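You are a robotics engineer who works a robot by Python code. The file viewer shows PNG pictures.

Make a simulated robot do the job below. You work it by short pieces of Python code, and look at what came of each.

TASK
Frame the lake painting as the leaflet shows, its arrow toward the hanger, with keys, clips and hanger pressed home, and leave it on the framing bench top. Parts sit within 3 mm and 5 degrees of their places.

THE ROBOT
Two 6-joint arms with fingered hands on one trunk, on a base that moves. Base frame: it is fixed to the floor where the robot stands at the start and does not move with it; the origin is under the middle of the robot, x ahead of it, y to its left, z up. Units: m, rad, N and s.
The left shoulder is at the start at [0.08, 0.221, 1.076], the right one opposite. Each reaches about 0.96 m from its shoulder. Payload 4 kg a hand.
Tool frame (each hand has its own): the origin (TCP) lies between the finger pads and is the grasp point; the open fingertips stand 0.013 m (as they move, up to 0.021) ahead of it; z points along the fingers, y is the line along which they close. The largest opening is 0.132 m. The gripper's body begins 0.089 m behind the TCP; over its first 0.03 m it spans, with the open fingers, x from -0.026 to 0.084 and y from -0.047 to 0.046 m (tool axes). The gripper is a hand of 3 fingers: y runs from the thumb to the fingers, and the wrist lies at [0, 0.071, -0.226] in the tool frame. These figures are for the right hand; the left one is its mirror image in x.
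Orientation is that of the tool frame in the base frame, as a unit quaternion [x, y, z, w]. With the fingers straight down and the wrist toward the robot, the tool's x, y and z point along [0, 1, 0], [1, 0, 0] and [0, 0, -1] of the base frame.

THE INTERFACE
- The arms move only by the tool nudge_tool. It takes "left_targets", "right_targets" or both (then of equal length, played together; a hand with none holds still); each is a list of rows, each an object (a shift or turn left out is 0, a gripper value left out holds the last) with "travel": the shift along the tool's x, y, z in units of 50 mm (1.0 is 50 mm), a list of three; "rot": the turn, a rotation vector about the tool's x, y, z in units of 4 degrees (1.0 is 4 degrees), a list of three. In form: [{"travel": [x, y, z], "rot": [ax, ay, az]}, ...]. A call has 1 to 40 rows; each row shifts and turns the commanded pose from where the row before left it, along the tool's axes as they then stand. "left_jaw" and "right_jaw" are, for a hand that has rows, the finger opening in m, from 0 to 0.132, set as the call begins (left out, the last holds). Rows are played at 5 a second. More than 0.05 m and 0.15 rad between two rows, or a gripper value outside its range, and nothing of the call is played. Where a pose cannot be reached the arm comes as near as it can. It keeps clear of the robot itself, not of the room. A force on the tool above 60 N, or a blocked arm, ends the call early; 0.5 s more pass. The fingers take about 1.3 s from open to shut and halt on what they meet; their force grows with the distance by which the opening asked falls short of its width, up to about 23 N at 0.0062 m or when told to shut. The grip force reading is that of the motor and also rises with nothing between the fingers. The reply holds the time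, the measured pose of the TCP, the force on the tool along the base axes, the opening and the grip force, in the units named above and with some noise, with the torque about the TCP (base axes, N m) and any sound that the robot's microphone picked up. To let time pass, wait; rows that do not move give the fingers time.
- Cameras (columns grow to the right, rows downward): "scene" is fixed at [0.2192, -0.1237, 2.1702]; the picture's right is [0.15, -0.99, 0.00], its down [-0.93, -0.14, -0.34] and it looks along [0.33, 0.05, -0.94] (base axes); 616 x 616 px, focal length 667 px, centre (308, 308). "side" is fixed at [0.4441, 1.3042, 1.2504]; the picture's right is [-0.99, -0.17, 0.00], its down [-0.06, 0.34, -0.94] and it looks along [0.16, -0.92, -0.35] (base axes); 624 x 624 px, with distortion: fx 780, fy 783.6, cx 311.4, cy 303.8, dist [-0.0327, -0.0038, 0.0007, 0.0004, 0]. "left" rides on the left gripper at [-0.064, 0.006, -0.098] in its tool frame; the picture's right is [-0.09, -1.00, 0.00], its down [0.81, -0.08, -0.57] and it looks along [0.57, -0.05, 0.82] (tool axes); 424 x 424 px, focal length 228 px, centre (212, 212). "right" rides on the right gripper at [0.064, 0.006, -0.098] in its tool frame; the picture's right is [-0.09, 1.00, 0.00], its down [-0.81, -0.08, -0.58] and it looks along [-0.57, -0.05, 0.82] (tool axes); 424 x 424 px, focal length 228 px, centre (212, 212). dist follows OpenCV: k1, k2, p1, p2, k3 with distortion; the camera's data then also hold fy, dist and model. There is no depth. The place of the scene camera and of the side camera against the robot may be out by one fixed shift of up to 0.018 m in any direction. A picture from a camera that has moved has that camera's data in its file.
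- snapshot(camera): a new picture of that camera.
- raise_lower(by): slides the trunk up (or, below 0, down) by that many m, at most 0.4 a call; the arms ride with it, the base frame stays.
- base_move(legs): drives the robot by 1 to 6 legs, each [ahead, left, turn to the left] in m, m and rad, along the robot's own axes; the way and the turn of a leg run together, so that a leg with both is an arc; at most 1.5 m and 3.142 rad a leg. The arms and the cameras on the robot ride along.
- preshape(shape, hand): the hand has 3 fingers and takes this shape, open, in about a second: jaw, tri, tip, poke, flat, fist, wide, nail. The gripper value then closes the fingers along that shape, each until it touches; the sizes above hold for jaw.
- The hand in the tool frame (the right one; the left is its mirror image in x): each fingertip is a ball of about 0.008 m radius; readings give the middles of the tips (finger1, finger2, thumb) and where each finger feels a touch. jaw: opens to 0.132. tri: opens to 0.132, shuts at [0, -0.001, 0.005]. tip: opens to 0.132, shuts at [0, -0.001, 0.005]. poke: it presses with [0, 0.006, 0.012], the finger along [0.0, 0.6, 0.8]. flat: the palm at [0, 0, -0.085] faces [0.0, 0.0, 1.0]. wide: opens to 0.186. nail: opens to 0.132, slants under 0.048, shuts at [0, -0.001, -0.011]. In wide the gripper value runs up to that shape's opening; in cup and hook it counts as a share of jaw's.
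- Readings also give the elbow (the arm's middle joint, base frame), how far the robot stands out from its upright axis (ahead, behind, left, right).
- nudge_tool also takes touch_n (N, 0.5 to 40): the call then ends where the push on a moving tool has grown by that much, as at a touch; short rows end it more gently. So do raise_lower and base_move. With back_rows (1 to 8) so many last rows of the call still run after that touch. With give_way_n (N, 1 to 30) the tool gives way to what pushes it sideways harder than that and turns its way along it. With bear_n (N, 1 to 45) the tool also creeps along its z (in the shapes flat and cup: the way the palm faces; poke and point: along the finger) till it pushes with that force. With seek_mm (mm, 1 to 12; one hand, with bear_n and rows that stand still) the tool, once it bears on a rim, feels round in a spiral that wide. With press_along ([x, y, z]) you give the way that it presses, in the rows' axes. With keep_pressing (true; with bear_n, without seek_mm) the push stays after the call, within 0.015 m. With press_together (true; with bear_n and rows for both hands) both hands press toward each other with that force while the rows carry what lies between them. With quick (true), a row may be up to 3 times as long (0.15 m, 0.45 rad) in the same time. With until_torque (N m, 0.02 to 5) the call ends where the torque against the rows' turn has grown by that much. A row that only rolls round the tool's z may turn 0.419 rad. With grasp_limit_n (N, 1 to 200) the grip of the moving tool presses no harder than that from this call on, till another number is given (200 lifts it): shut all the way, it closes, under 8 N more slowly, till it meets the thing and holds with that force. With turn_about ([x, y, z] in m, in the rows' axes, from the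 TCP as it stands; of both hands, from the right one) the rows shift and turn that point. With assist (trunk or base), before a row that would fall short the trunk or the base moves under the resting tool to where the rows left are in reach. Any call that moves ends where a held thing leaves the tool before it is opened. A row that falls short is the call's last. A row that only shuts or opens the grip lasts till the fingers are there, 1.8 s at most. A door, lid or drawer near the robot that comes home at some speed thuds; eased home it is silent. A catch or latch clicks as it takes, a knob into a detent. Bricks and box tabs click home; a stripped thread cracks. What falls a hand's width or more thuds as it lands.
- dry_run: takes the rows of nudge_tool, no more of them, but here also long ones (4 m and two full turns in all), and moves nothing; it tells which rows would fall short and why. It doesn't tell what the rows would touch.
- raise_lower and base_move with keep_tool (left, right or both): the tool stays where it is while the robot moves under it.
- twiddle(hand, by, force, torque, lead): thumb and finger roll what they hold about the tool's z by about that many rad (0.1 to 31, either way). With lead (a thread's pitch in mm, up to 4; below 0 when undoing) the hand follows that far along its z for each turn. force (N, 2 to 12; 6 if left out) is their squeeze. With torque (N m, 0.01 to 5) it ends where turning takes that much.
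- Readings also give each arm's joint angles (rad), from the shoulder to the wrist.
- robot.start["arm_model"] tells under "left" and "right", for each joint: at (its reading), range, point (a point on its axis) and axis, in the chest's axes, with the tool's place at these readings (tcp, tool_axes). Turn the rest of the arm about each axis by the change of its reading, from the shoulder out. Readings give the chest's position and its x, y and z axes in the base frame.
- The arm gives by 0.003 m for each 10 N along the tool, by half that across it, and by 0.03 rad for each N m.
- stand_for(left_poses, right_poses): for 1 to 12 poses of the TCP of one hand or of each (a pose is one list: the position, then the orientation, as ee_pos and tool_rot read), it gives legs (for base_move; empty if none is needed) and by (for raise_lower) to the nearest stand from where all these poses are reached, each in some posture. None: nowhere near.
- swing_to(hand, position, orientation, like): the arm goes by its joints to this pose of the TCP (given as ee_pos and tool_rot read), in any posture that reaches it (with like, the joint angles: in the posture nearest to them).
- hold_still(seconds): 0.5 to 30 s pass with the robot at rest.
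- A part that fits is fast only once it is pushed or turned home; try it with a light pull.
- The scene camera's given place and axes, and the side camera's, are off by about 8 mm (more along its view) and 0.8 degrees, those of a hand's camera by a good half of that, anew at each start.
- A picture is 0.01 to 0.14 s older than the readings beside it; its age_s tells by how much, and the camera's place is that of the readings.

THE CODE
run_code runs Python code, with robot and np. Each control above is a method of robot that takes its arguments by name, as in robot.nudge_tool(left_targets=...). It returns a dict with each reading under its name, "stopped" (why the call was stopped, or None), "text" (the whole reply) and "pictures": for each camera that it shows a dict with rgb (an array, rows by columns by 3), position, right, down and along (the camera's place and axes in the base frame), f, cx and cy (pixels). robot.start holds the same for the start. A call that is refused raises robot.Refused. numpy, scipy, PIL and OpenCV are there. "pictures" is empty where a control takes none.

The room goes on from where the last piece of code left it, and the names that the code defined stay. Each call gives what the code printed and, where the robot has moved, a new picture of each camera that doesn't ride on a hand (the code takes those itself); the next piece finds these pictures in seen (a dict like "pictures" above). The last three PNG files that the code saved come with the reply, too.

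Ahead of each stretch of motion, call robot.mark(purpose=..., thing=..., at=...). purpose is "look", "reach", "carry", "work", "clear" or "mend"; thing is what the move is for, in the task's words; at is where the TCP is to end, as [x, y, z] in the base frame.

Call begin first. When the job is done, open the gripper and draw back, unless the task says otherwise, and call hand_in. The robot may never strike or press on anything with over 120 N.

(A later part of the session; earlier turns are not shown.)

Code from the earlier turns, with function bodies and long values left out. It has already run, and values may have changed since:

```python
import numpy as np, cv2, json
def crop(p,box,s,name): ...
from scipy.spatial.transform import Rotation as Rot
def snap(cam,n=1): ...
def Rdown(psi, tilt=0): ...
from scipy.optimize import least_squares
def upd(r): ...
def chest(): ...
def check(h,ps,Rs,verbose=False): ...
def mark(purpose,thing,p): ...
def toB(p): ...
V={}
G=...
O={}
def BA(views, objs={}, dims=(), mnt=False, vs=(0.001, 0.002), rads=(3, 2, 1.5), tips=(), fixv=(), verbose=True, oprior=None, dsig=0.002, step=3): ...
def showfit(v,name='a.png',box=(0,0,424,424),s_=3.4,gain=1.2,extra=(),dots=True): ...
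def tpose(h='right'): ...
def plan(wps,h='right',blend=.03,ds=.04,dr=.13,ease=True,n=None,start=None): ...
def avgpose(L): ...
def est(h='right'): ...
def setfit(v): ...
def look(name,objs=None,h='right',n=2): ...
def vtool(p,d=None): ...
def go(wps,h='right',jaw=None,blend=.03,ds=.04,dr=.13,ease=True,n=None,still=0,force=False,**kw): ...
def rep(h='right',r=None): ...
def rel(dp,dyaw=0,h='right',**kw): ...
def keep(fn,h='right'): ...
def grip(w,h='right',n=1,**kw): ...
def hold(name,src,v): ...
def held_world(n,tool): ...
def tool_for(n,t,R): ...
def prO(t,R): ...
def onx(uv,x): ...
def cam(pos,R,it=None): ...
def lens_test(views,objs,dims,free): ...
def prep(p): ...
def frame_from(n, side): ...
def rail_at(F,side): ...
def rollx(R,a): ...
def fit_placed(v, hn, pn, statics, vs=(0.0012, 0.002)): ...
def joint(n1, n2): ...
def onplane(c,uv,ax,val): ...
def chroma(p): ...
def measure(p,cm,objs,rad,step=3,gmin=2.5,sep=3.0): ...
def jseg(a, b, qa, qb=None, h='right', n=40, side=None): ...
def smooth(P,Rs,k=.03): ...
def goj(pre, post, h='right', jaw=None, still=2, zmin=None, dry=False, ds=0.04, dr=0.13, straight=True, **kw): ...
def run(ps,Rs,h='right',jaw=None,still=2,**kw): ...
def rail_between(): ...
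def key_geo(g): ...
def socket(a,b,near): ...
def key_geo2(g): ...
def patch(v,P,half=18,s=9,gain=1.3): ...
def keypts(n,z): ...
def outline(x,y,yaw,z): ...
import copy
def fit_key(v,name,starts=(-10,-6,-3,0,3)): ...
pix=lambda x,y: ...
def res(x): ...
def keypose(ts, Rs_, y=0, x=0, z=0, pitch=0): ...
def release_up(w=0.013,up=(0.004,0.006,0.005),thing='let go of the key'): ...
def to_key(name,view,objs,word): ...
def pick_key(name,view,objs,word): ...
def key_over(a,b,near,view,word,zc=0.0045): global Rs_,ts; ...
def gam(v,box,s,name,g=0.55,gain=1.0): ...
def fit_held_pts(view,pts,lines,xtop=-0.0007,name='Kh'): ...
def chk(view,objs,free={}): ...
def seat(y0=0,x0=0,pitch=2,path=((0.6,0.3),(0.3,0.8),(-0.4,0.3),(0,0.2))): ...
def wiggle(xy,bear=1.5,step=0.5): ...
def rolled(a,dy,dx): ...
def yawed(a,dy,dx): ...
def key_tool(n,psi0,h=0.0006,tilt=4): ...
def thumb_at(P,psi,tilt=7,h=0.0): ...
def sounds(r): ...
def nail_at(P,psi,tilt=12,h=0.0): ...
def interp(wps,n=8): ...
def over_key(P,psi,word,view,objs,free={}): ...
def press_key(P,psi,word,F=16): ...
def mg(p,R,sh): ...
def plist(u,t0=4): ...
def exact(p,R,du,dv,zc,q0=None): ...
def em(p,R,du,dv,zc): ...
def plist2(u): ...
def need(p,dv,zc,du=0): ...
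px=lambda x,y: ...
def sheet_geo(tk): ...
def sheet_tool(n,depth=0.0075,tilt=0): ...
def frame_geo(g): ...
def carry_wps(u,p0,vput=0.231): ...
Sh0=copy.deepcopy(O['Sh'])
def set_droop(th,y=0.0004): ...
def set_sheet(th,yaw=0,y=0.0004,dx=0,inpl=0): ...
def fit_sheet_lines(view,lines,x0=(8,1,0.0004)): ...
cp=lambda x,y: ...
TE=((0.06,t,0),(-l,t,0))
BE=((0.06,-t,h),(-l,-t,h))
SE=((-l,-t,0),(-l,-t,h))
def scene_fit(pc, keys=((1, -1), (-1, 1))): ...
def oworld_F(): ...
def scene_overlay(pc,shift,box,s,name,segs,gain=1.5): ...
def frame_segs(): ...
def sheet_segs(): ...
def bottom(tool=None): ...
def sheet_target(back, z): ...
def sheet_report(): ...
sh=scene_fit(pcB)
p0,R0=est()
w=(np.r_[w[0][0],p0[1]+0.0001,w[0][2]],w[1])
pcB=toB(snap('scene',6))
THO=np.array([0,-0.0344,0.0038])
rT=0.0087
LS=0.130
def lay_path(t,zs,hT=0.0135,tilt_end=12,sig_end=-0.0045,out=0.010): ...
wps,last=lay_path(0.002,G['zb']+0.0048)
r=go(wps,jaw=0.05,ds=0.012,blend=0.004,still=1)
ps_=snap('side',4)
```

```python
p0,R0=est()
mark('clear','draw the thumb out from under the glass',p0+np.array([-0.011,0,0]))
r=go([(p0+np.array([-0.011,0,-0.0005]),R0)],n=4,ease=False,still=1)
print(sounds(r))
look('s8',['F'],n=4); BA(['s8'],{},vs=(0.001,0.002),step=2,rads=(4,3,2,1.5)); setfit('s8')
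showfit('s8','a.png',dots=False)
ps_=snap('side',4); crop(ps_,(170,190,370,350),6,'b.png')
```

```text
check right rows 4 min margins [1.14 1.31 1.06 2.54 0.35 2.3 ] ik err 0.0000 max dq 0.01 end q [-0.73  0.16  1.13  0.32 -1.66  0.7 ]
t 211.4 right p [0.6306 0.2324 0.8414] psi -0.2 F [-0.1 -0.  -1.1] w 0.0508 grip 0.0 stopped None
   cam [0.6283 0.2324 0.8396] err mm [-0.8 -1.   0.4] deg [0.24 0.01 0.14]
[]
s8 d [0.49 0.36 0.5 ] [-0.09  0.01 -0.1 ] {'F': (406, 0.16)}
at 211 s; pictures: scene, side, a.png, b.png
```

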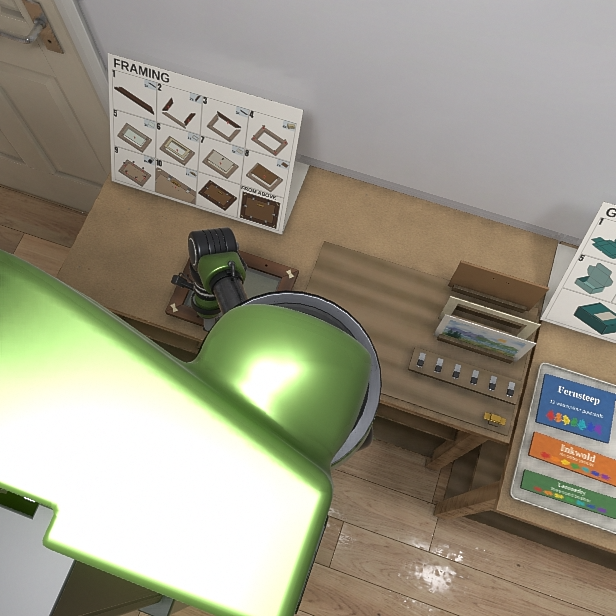

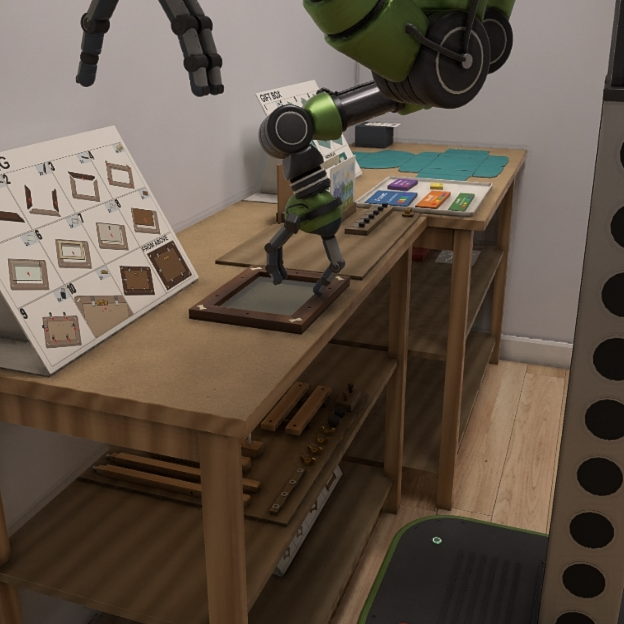

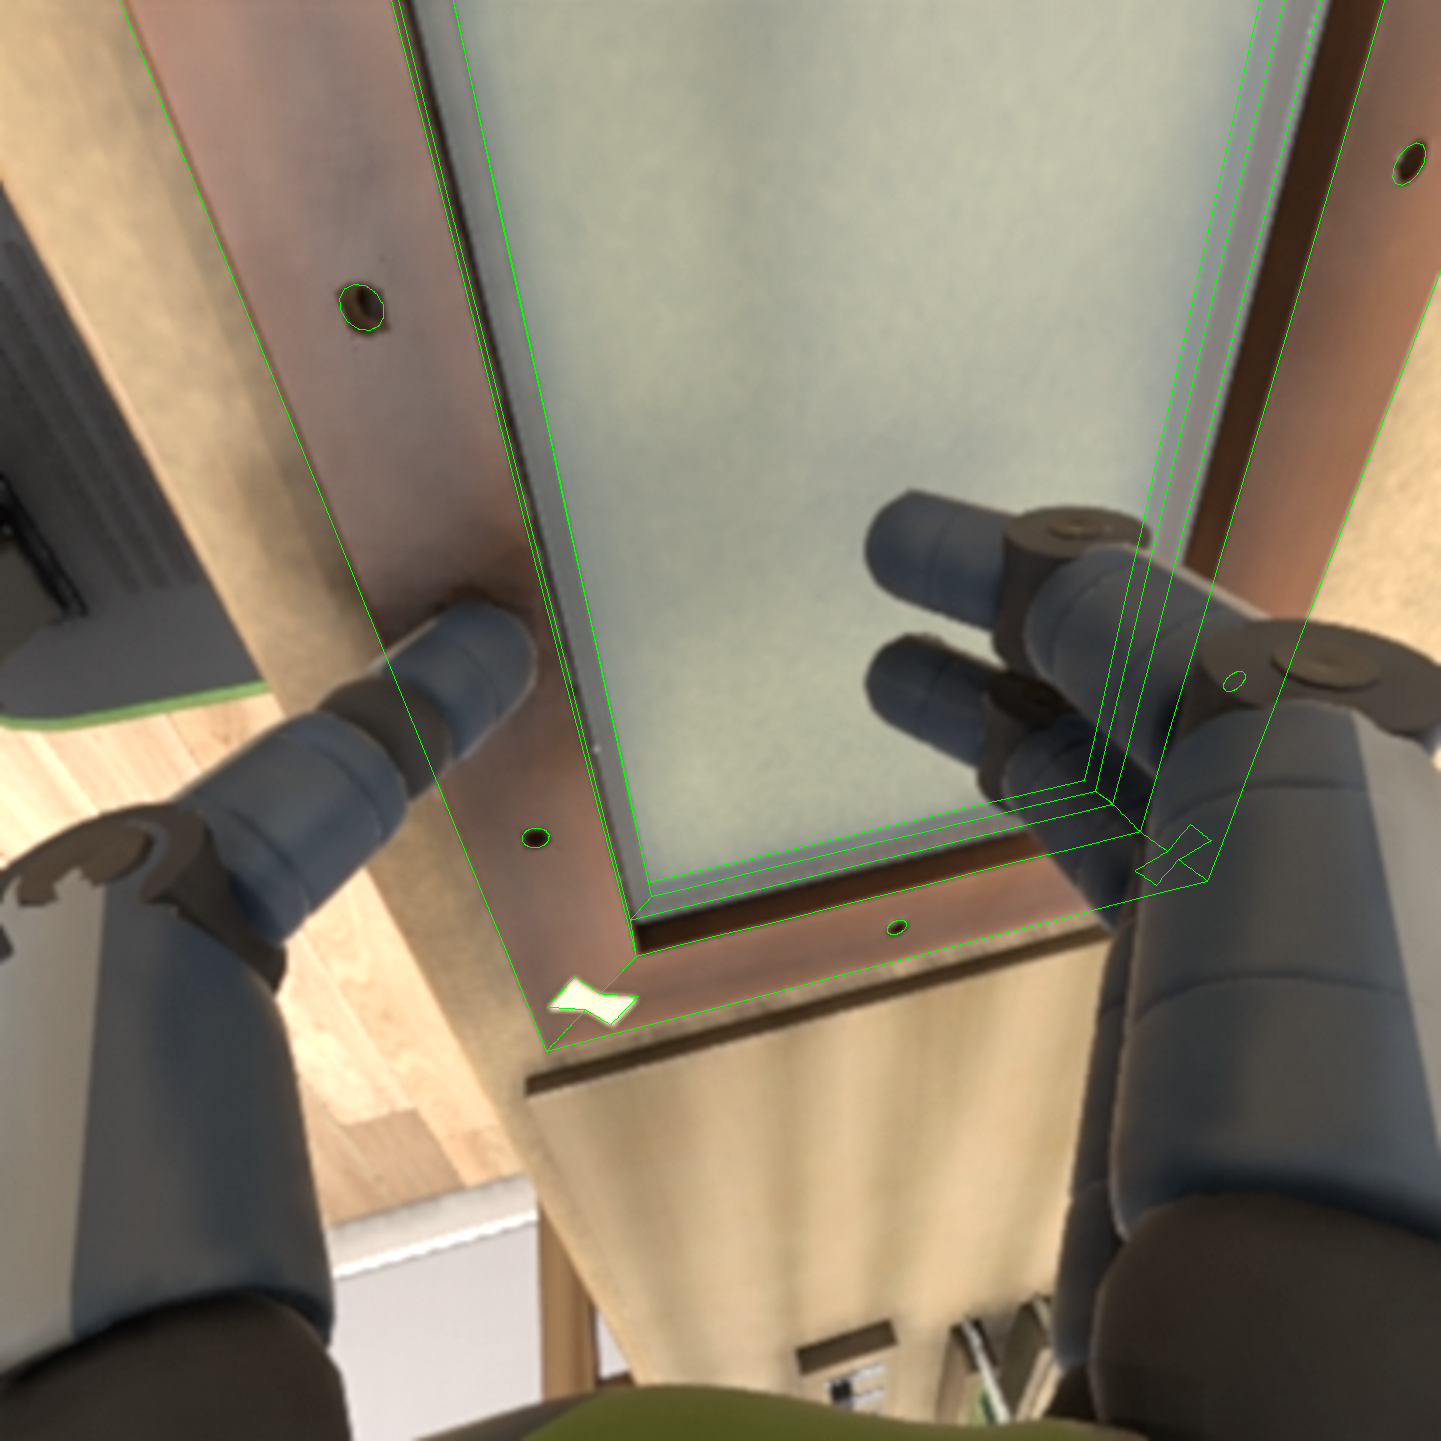

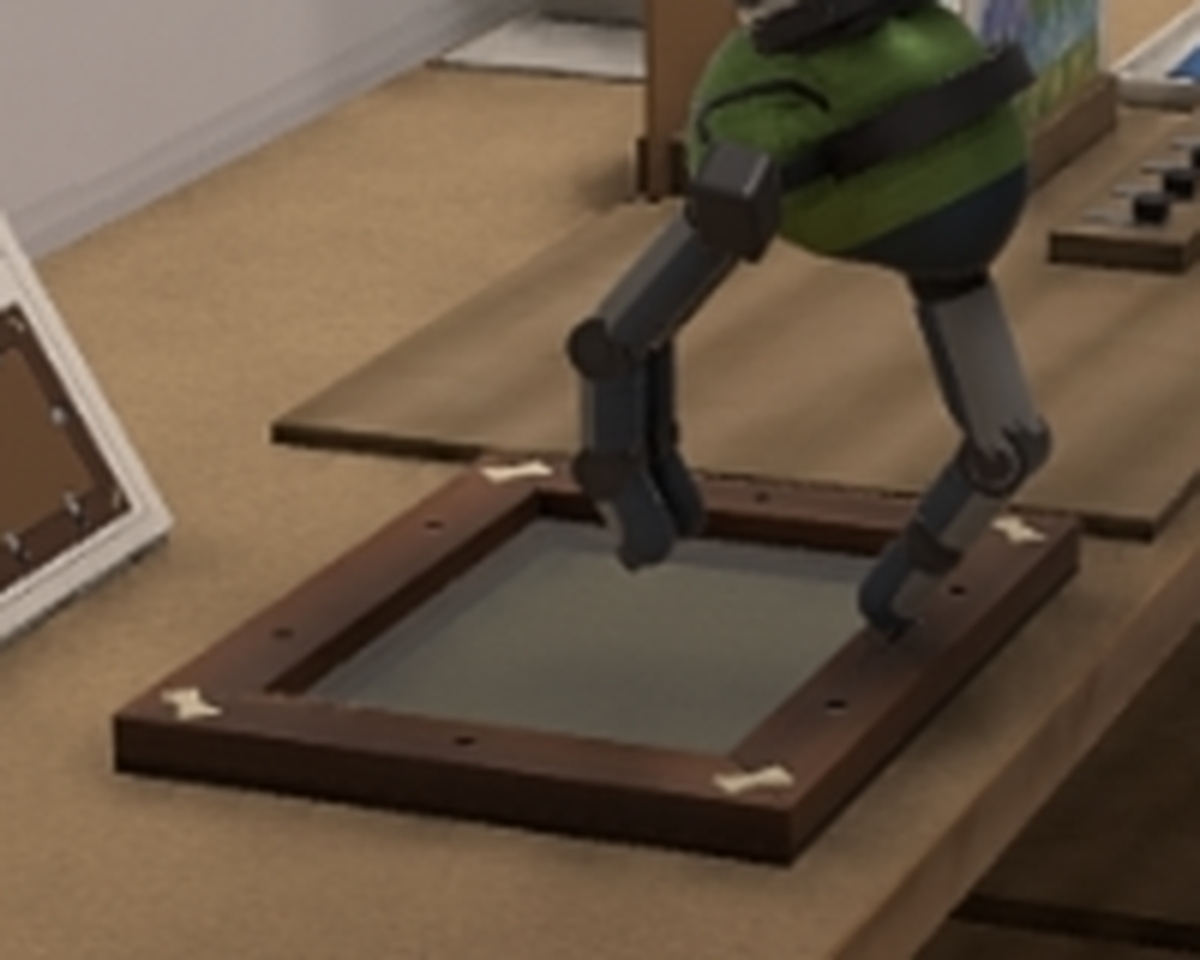

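```python
mark('reach','mat',[0.766,-0.2955,0.934])
r=robot.raise_lower(by=0.015); upd(r); rep(); print(chest()[0])
def to_sheet_wps(u,th=4,zh=0.956):
    p0,R0=est()
    return [(np.array([0.66,0.17,0.885]),Rdown(0,18)),(np.array([u-0.03,-0.10,0.960]),Rdown(0,23)),(np.array([u-0.008,-0.22,0.964]),Rdown(0,20)),(np.array([u-0.003,-0.28,0.961]),Rdown(0,th+7)),(np.array([u,-0.2955,zh]),Rdown(0,th))]
wps=to_sheet_wps(0.766,5)
print(check('right',*interp([est()]+wps+[sheet_tool('mt',tilt=0)],5)))
```

```text
t 212.2 right p [0.6298 0.2336 0.8544] psi -0.2 F [-0.6  0.5  0.4] w 0.0508 grip 0.1 stopped None
[0.2623 0.1798 1.5844]
check right rows 29 min margins [1.17 1.09 0.62 2.55 0.03 2.32] ik err 0.0000 max dq 0.16 end q [ 0.47  0.61  0.66 -0.31 -1.89 -0.47]
(np.float64(0.03162951880718068), np.float64(6.572937394339609e-06))
at 212 s; pictures: scene, side
```

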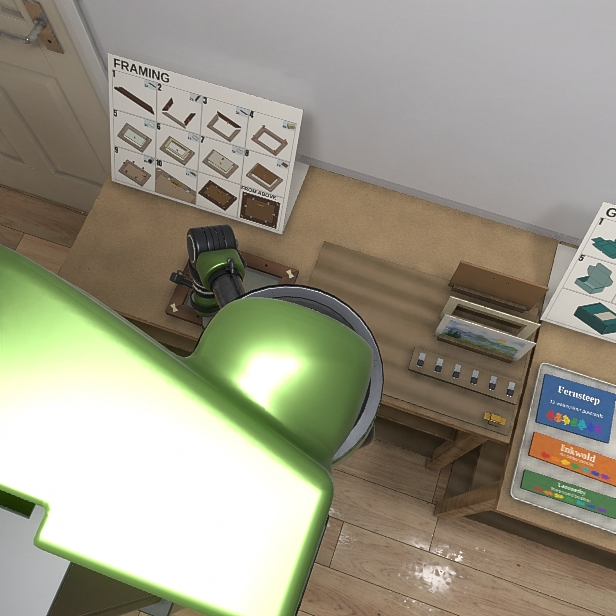

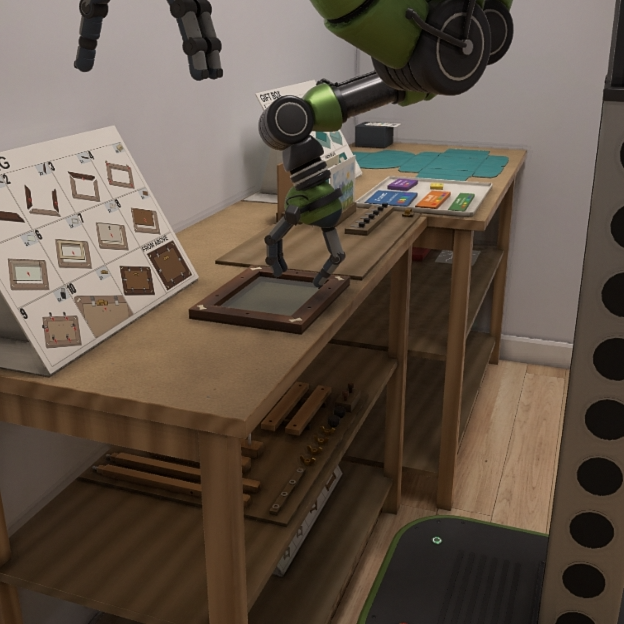

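```python
r=go(wps,jaw=0.016,ds=0.045,dr=0.09,blend=0.03,still=2)
look('t0',['mt','pt','bk'],n=4)
# let the sheets lean in their slots
for v in ('s0','s1','t0'): V[v]['d']=V[v].get('d',np.zeros(6))*0
V['s0']['objs']=['mt','pt','bk']; V['s1']['objs']=['mt','pt','bk']; G['Lg']=0.1802
for it in range(2): BA(['s0','s1','t0'],{n:(0,4) for n in ['mt','pt','bk']},vs=(0.001,0.002),step=2,rads=(3,2,1.5),verbose=(it==1))
setfit('t0'); print(est()[0]); showfit('t0','a.png')
```

```text
check right rows 16 min margins [1.14 1.09 0.92 2.54 0.03 2.31] ik err 0.0000 max dq 0.16 end q [ 0.48  0.48  0.95 -0.3  -1.97 -0.53]
t 216.3 right p [ 0.7671 -0.2965  0.9548] psi 0.2 F [-0.5 -0.1 -0. ] w 0.0157 grip 0.1 stopped None
   cam [ 0.7663 -0.2971  0.9545] err mm [ 0.3 -1.6 -1.5] deg [0.17 0.45 0.2 ]
mt [ 765.73 -295.5   937.  ] [ 0.   -1.23  0.  ] +- [0.58 1.32]
pt [ 726.23 -295.5   937.  ] [0.   1.08 0.  ] +- [0.58 1.21]
bk [ 846.57 -295.5   937.  ] [ 0.   -0.15  0.  ] +- [0.59 1.17]
s0 d [ 0.36 -0.6  -0.56] [-0.01 -0.03 -0.27] {'mt': (55, 0.77), 'pt': (78, 0.23), 'bk': (111, 0.09)}
s1 d [ 0.47 -1.35 -1.03] [-0.21  0.7  -0.38] {'mt': (250, 0.12), 'pt': (73, 0.87), 'bk': (197, 0.13)}
t0 d [-0.82  0.43 -1.76] [ 0.03 -0.67 -0.16] {'mt': (161, 0.18), 'pt': (250, 0.23), 'bk': (192, 0.19)}
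[ 0.7654 -0.2957  0.9537]
at 216 s; pictures: scene, side, a.png
```

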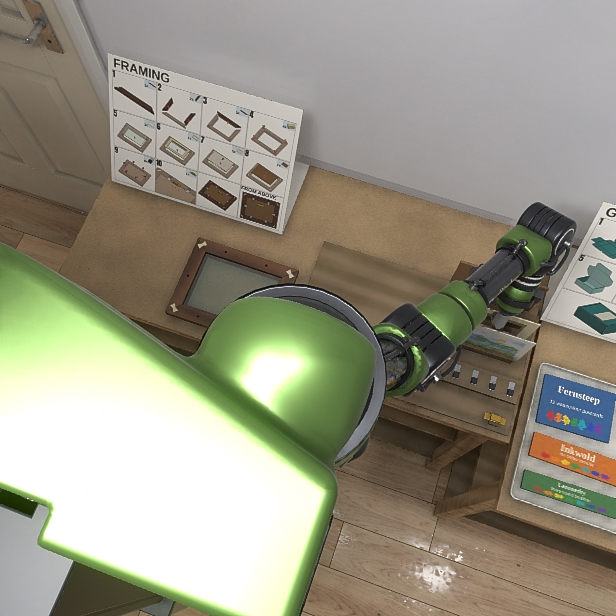

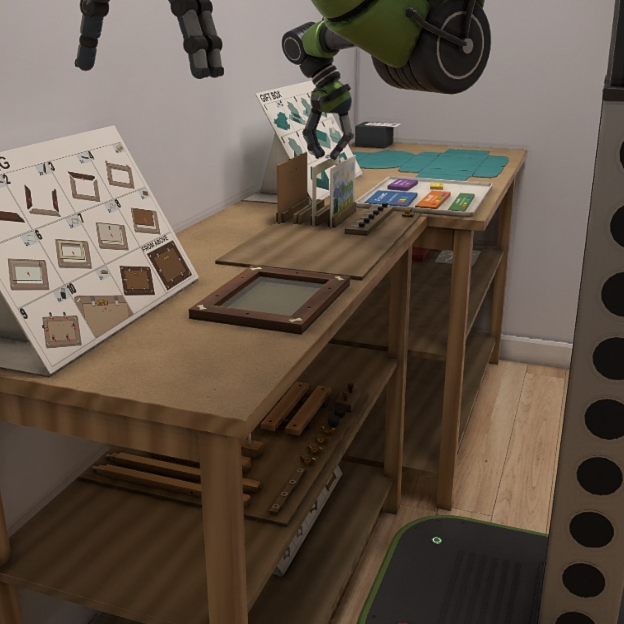

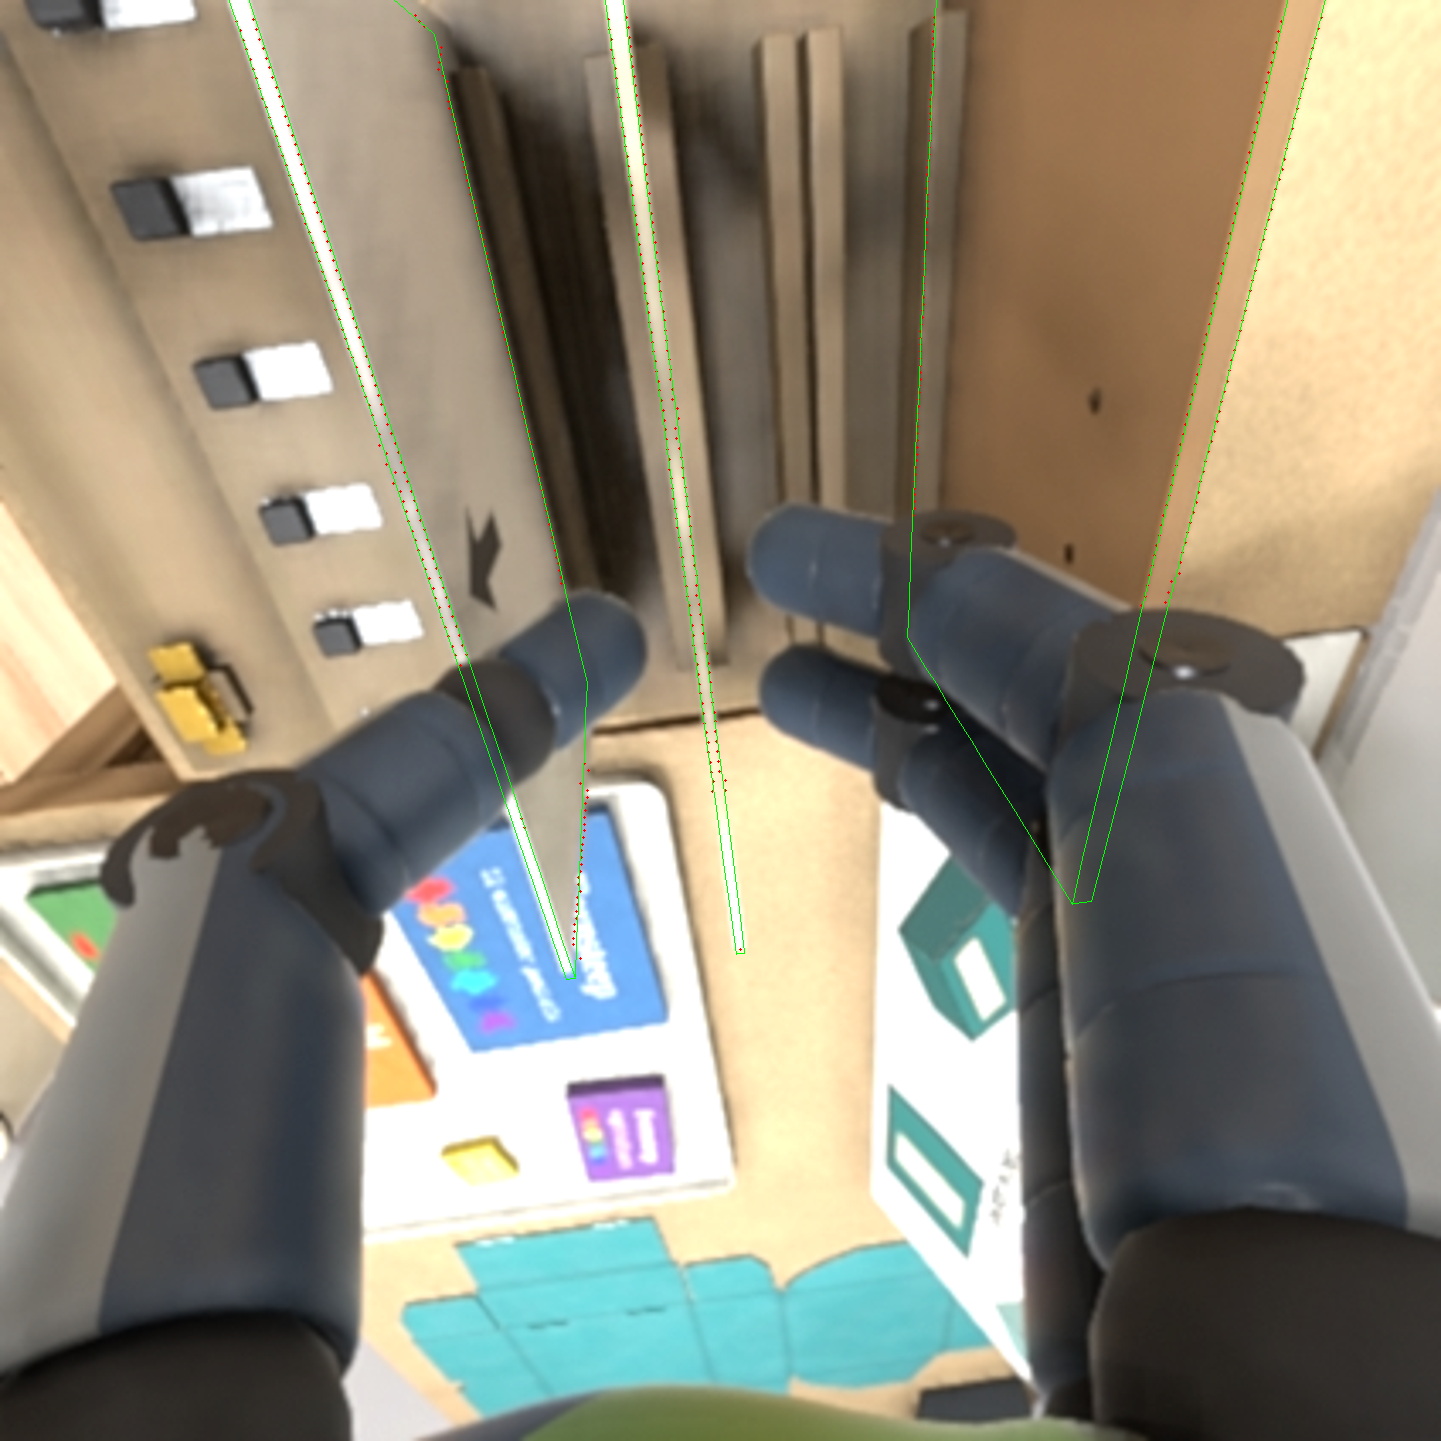

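```python
for n in ['mt','pt','bk']: O[n]['x'][4]=0
def refit(v,objs,rot=0.0004):
    V[v]['objs']=objs; V[v]['d']=np.zeros(6); BA([v],{},vs=(0.001,rot),step=2,rads=(3,2,1.5)); setfit(v)
refit('t0',['mt','pt','bk']); print(est()[0])
def pick_sheet(n,view,others,word,tilt=0.0,F=10):
    global Sh0
    pk,Rk=sheet_tool(n,tilt=tilt,depth=0.007)
    mark('reach',word,pk)
    r=go([(pk,Rk)],ds=0.008,still=1,force=True)
    grip(0,n=3,grasp_limit_n=F)
    look(view,others,n=4); refit(view,others); print(est()[0])
    hold('Sh',n,view); Sh0=copy.deepcopy(O['Sh']); print(np.round(O['Sh']['x'][:3]*1000,2),np.round(np.degrees(Rot.from_matrix(O['Sh']['R0']).as_rotvec()),2))
    V[view]['objs']=others+['Sh']; showfit(view,'a.png')
pick_sheet('mt','t1',['pt','bk'],'mat')
```

```text
t0 d [-0.34 -0.7  -1.25] [-0.   -0.09 -0.04] {'mt': (158, 0.63), 'pt': (249, 0.28), 'bk': (193, 0.36)}
[ 0.7659 -0.2968  0.9542]
check right rows 5 min margins [1.38 1.57 0.65 2.55 0.04 2.47] ik err 0.0000 max dq 0.07 end q [ 0.47  0.59  0.69 -0.31 -1.91 -0.48]
t 217.8 right p [ 0.7671 -0.2937  0.9359] psi 0.2 F [-0.1  0.1  0.4] w 0.0157 grip 0.1 stopped None
   cam [ 0.7673 -0.2944  0.935 ] err mm [1.6 1.1 0.5] deg [-0.19  0.16  0.21]
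t 219.3 right p [ 0.7673 -0.2938  0.9358] psi 0.3 F [0.1 0.1 0.2] w 0.0 grip 9.9 stopped None
    {'right_touch': [[0.0128, 0.0013, 0.0051], [-0.0127, 0.0007, 0.005], [0.001, -0.0014, 0.0039]]}
   tips [[0.0121, 0.0069, 0.0053], [-0.0123, 0.0068, 0.0041], [-0.0002, -0.0074, 0.004]]
t1 d [ 0.68  1.14 -0.38] [-0.01 -0.04 -0.03] {'pt': (229, 0.33), 'bk': (173, 0.17)}
[ 0.7675 -0.2935  0.9346]
[-1.96 -1.81 -2.37] [-0.04  0.15  0.12]
at 219 s; pictures: scene, side, a.png
```

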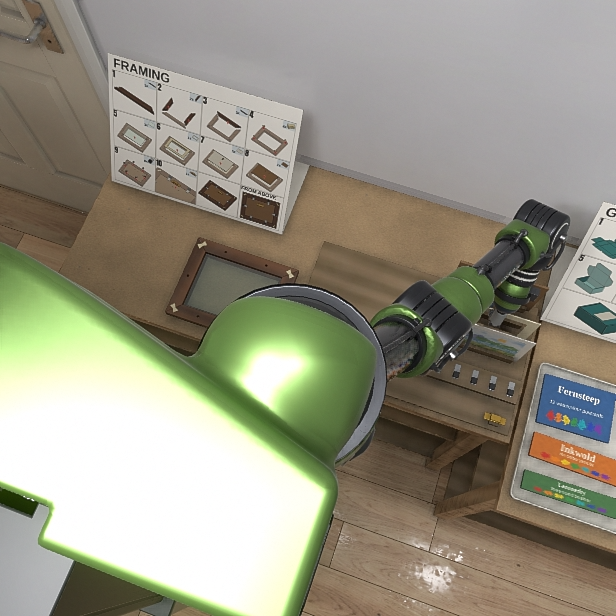

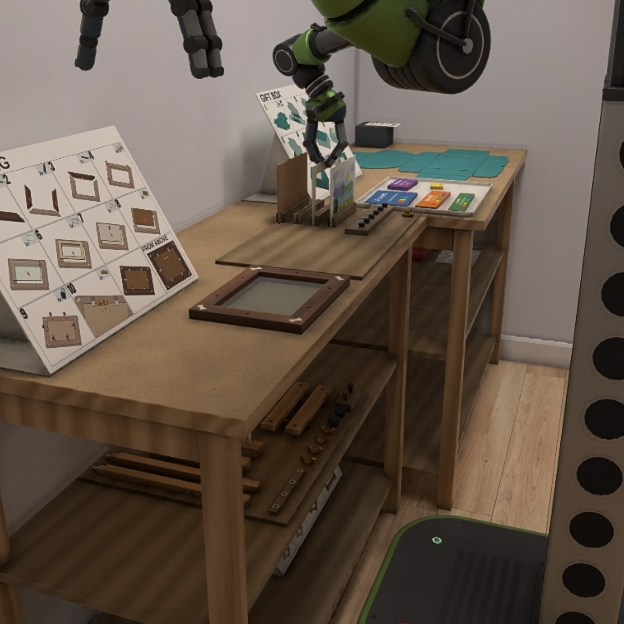

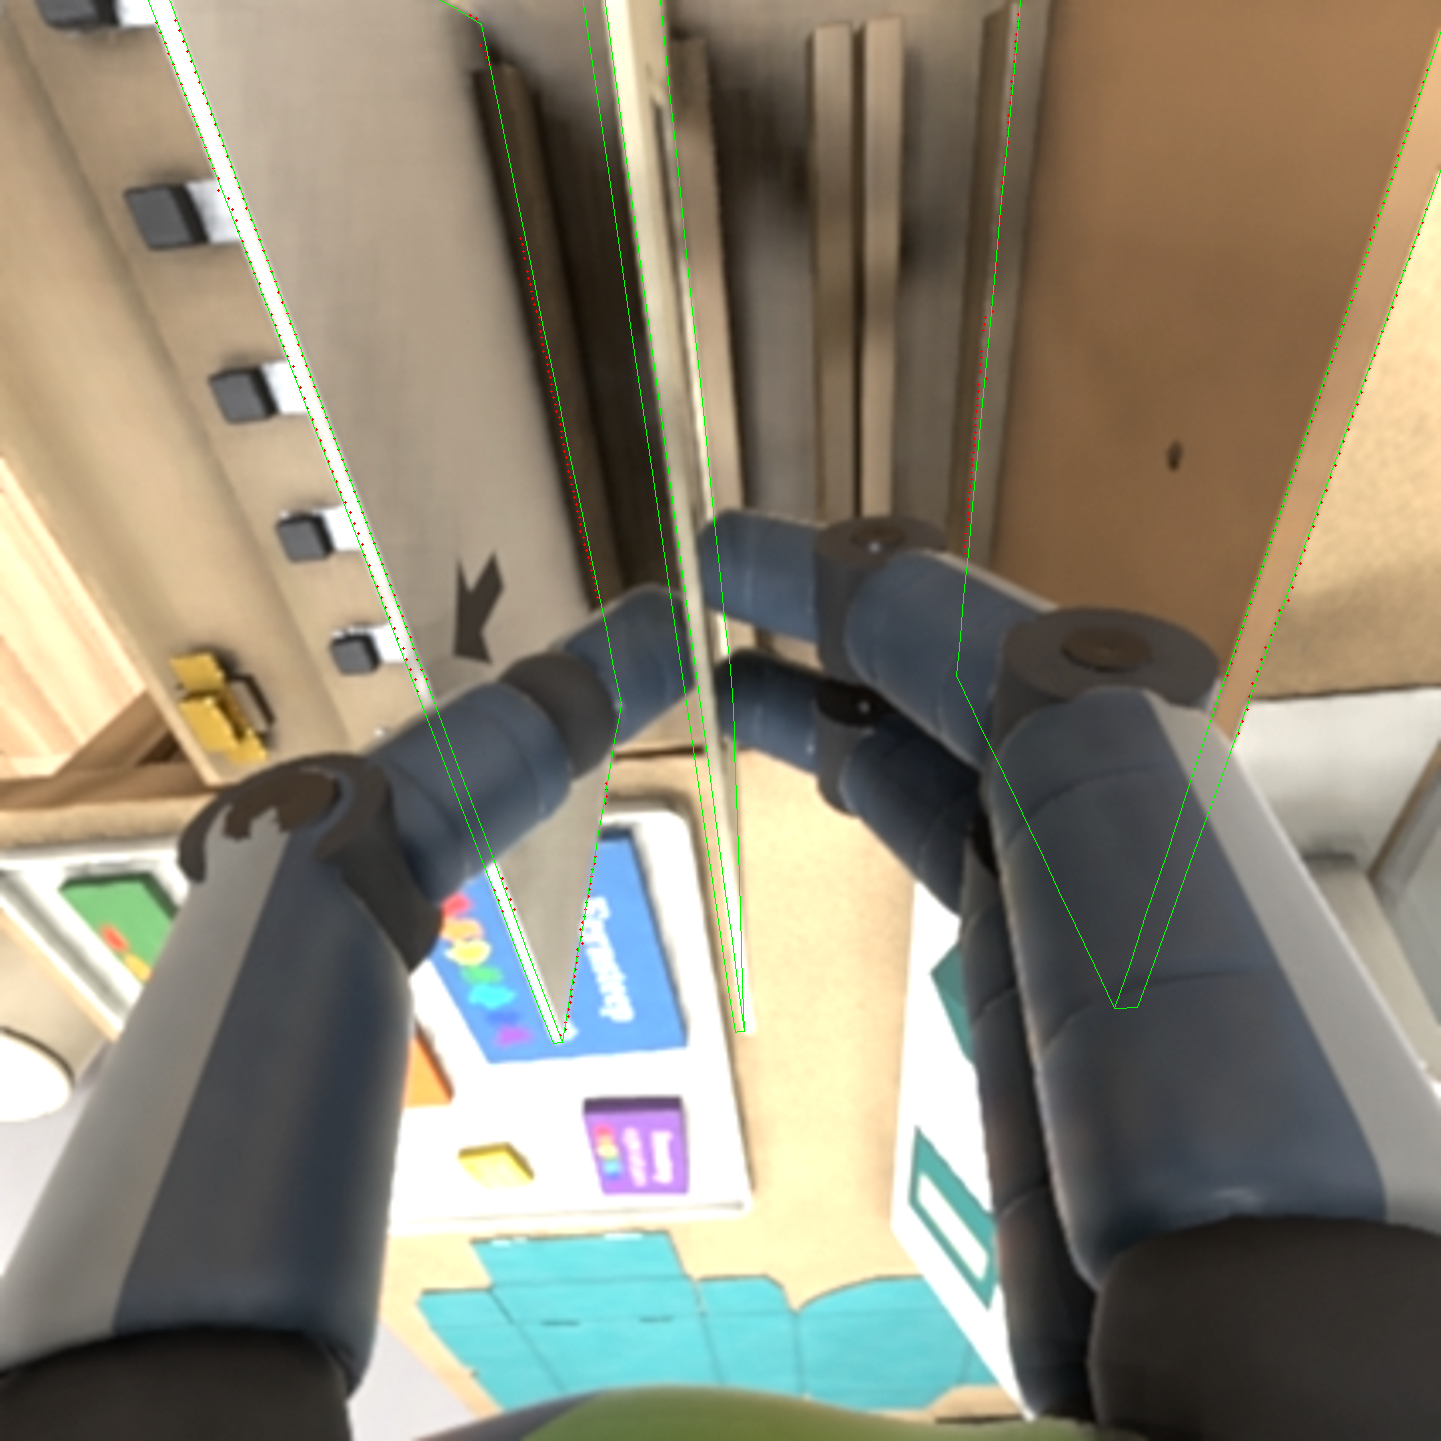

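```python
def carry2(u,t1,t2,t3):
    p0,R0=est(); vp=0.2323-Sh0['x'][0]
    return [(np.array([p0[0]-0.0005,p0[1],0.950]),Rdown(0,t1*0.55)),(np.array([p0[0]-0.001,p0[1],0.9635]),Rdown(0,t1)),(np.array([u-0.004,-0.25,0.966]),Rdown(0,t2)),(np.array([u-0.008,-0.19,0.966]),Rdown(0,t3)),(np.array([u-0.012,-0.09,0.964]),Rdown(0,26)),(np.array([0.69,0.15,0.955]),Rdown(0,30)),(np.array([0.682,vp,0.946]),Rdown(0,30))]
wps=carry2(0.766,8,18,23)
ps,Rs=plan(wps,blend=0.004,ds=0.035,dr=0.07)
print(len(ps)); 
def two_speed(wps,k,ds1=0.010,ds2=0.04):
    a=plan(wps[:k],blend=0.003,ds=ds1,dr=0.05,ease=False)
    b=plan(wps[k:],blend=0.03,ds=ds2,dr=0.07,start=wps[k-1])
    return list(a[0])+list(b[0])[1:],list(a[1])+list(b[1])[1:]
ps,Rs=two_speed(wps,2)
print(np.round(np.array(ps)*1000)); print(check('right',ps,Rs))
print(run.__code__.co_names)
```

```text
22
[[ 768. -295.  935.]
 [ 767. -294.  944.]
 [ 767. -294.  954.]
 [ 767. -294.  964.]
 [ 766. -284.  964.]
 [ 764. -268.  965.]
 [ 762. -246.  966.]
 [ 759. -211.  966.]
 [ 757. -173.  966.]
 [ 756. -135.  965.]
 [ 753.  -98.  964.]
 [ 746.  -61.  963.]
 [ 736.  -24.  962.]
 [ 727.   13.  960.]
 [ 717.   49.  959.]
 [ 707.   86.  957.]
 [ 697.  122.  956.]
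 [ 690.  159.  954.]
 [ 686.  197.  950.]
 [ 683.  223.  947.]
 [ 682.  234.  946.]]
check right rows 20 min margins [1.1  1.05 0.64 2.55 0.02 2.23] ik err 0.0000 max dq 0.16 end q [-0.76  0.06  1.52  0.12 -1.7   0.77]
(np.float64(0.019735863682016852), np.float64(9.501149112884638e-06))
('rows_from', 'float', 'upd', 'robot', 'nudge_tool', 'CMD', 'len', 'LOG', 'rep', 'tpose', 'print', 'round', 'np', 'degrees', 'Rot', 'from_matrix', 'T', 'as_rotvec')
at 219 s; pictures: none, as the robot has not moved
```

```python
mark('carry','mat into the frame',[0.685,0.233,0.925])
r=run(ps,Rs,still=2)
look('t2',['F'],n=4); BA(['t2'],{},vs=(0.001,0.002),step=2,rads=(4,3,2,1.5)); setfit('t2')
set_sheet(6,0.8,-0.0003)
V['t2']['objs']=['Sh']
showfit('t2','a.png',box=(140,0,260,320),s_=4.4,dots=False,gain=1.0)
gam('t2',(140,0,260,320),4.4,'b.png',1.0,1.0)
sheet_report()
pcB=toB(snap('scene',8)); sh=scene_fit(pcB,keys=((1,-1),))
scene_overlay(pcB,sh[0],(255,250,305,290),20,'c.png',frame_segs()+sheet_segs(),gain=1.2)
```

```text
t 224.6 right p [0.6846 0.2353 0.95  ] psi -0.4 F [-0.1  0.1 -0.1] w 0.0 grip 9.9 stopped None
    {'right_touch': [[0.012, 0.0007, 0.0041], [-0.0106, 0.0008, 0.005], [0.0004, -0.0013, 0.0035]]}
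   cam [0.6816 0.2351 0.9486] err mm [-0.4  0.8  2.6] deg [ 0.29  0.05 -0.18]
t2 d [0.24 0.89 1.83] [ 0.03  0.06 -0.28] {'F': (274, 0.21)}
BL to far wall 4.8 side gap -0.5 above rail top 17.7
BR to far wall 7.5 side gap 3.3 above rail top 15.7
lean from upright 24.0
key 1 -1 [289.59 273.58] shift [-3.9  -3.72]
at 225 s; pictures: scene, side, a.png, b.png, c.png
```

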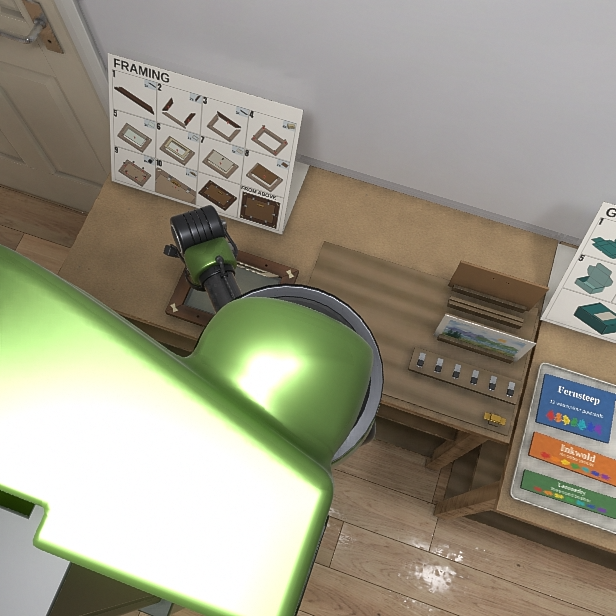

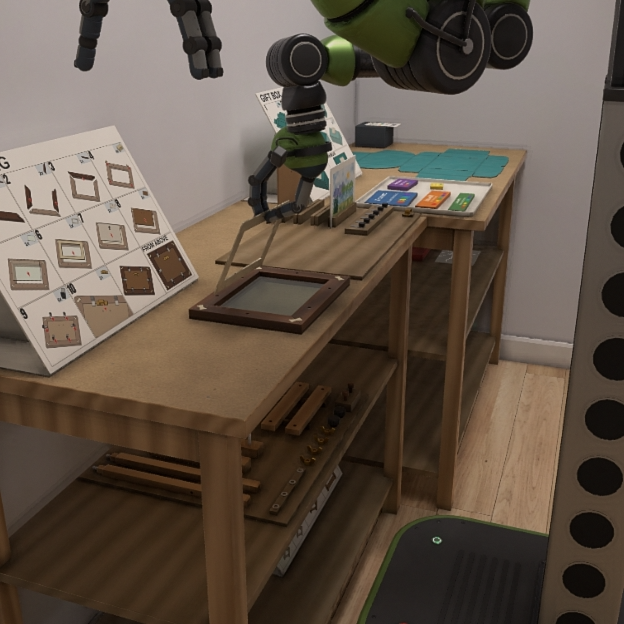

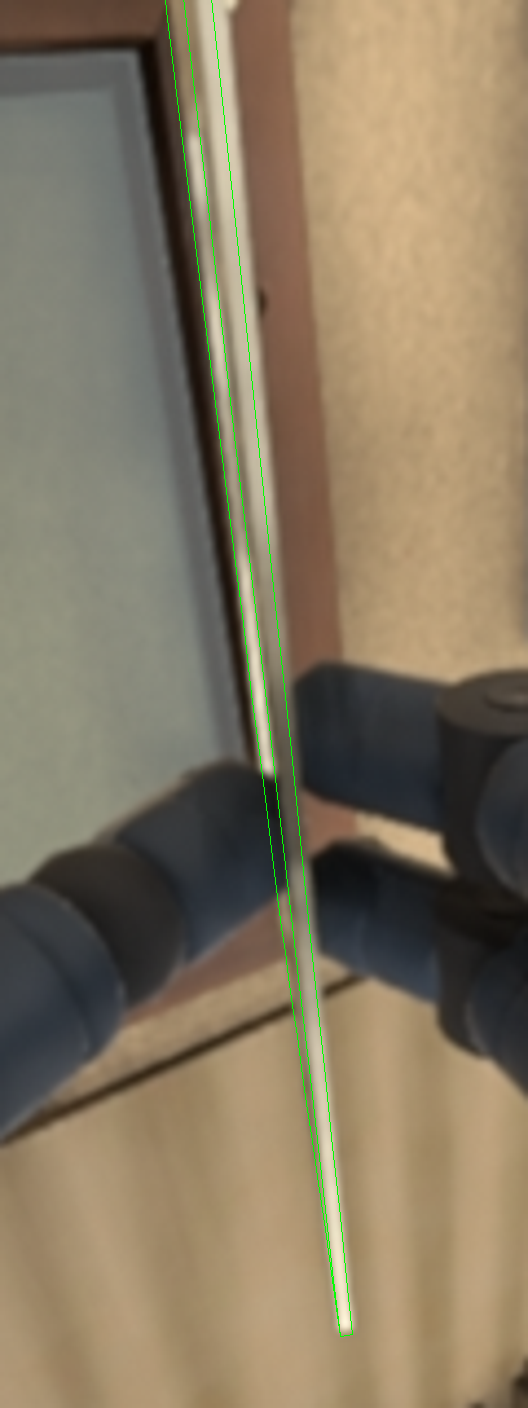

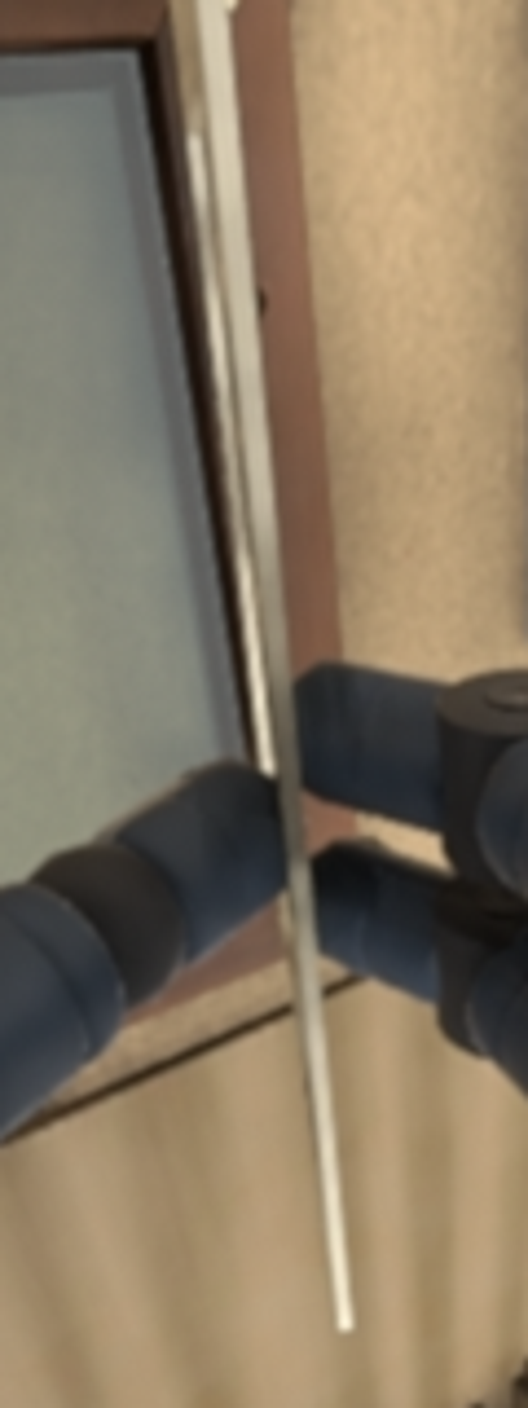

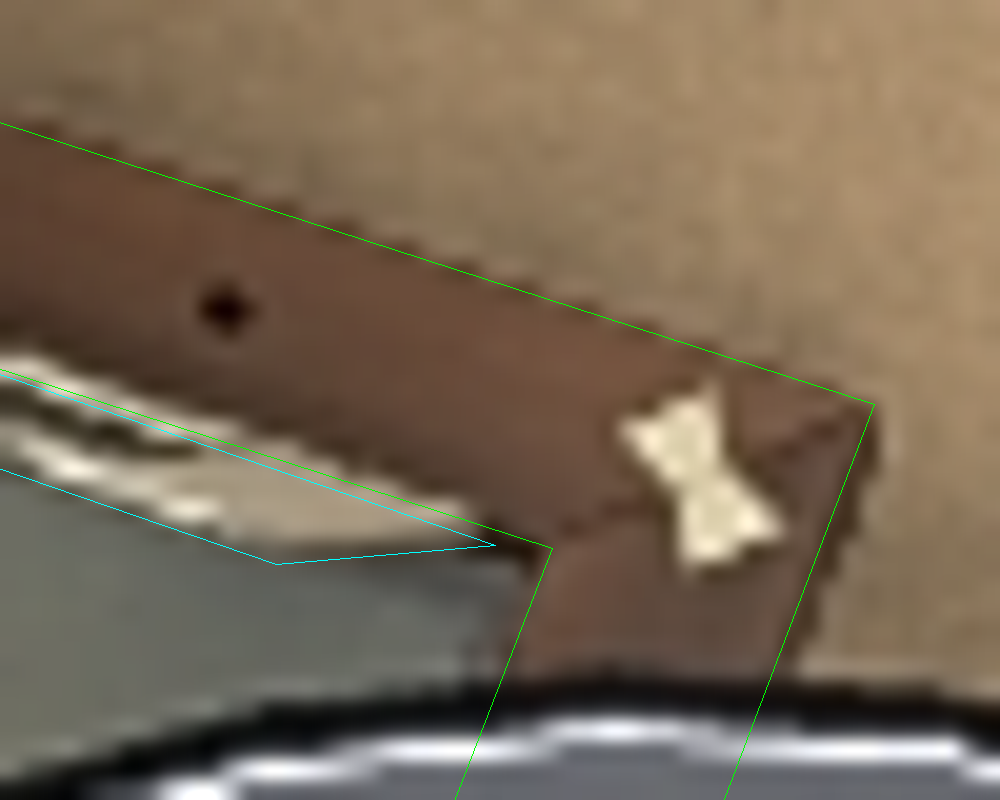

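```python
import inspect
print(TE,BE,SE)
print(cp(228,10))
print(O['Sh'])
```

```text
((0.06, 0.001, 0), (-0.0905, 0.001, 0)) ((0.06, -0.001, 0.1303), (-0.0905, -0.001, 0.1303)) ((-0.0905, -0.001, 0), (-0.0905, -0.001, 0.1303))
[191.3182   1.7727]
{'t': 'Pm', 'x': array([-0.002 ,  0.0003, -0.0023,  0.    ,  0.    ,  0.    ]), 'z': None, 'held': True, 'R0': array([[ 0.9999, -0.0161,  0.0026],
       [ 0.0163,  0.9945, -0.1039],
       [-0.0009,  0.1039,  0.9946]])}
at 225 s; pictures: none, as the robot has not moved
```

```python
x=fit_sheet_lines('t2',[(*TE,cp(228,10)),(*TE,cp(258,350)),(*TE,cp(290,650)),(*TE,cp(353,1328)),(*BE,cp(170,10)),(*BE,cp(255,740))],x0=(6,1,-0.0003))
sheet_report()
print(est())
p,R=sheet_target(0.005,0.8185); print(p,Rot.from_matrix(R@est()[1].T).as_rotvec()*57.3)
print(V['t2']['objs'])
showfit('t2','a.png')
```

```text
droop,yaw,y [6.38   1.1947 0.0001] res [ 0.05 -0.44  0.38  0.11  0.22 -0.33]
BL to far wall 4.7 side gap -0.5 above rail top 17.8
BR to far wall 8.5 side gap 3.3 above rail top 15.3
lean from upright 23.6
(array([0.6825, 0.2355, 0.9491]), array([[ 0.0064,  0.8666,  0.499 ],
       [ 1.    , -0.0068, -0.0009],
       [ 0.0026,  0.499 , -0.8666]]))
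[0.684  0.2342 0.9355] [-0.8125  0.0013  1.213 ]
['Sh']
at 225 s; pictures: a.png
```

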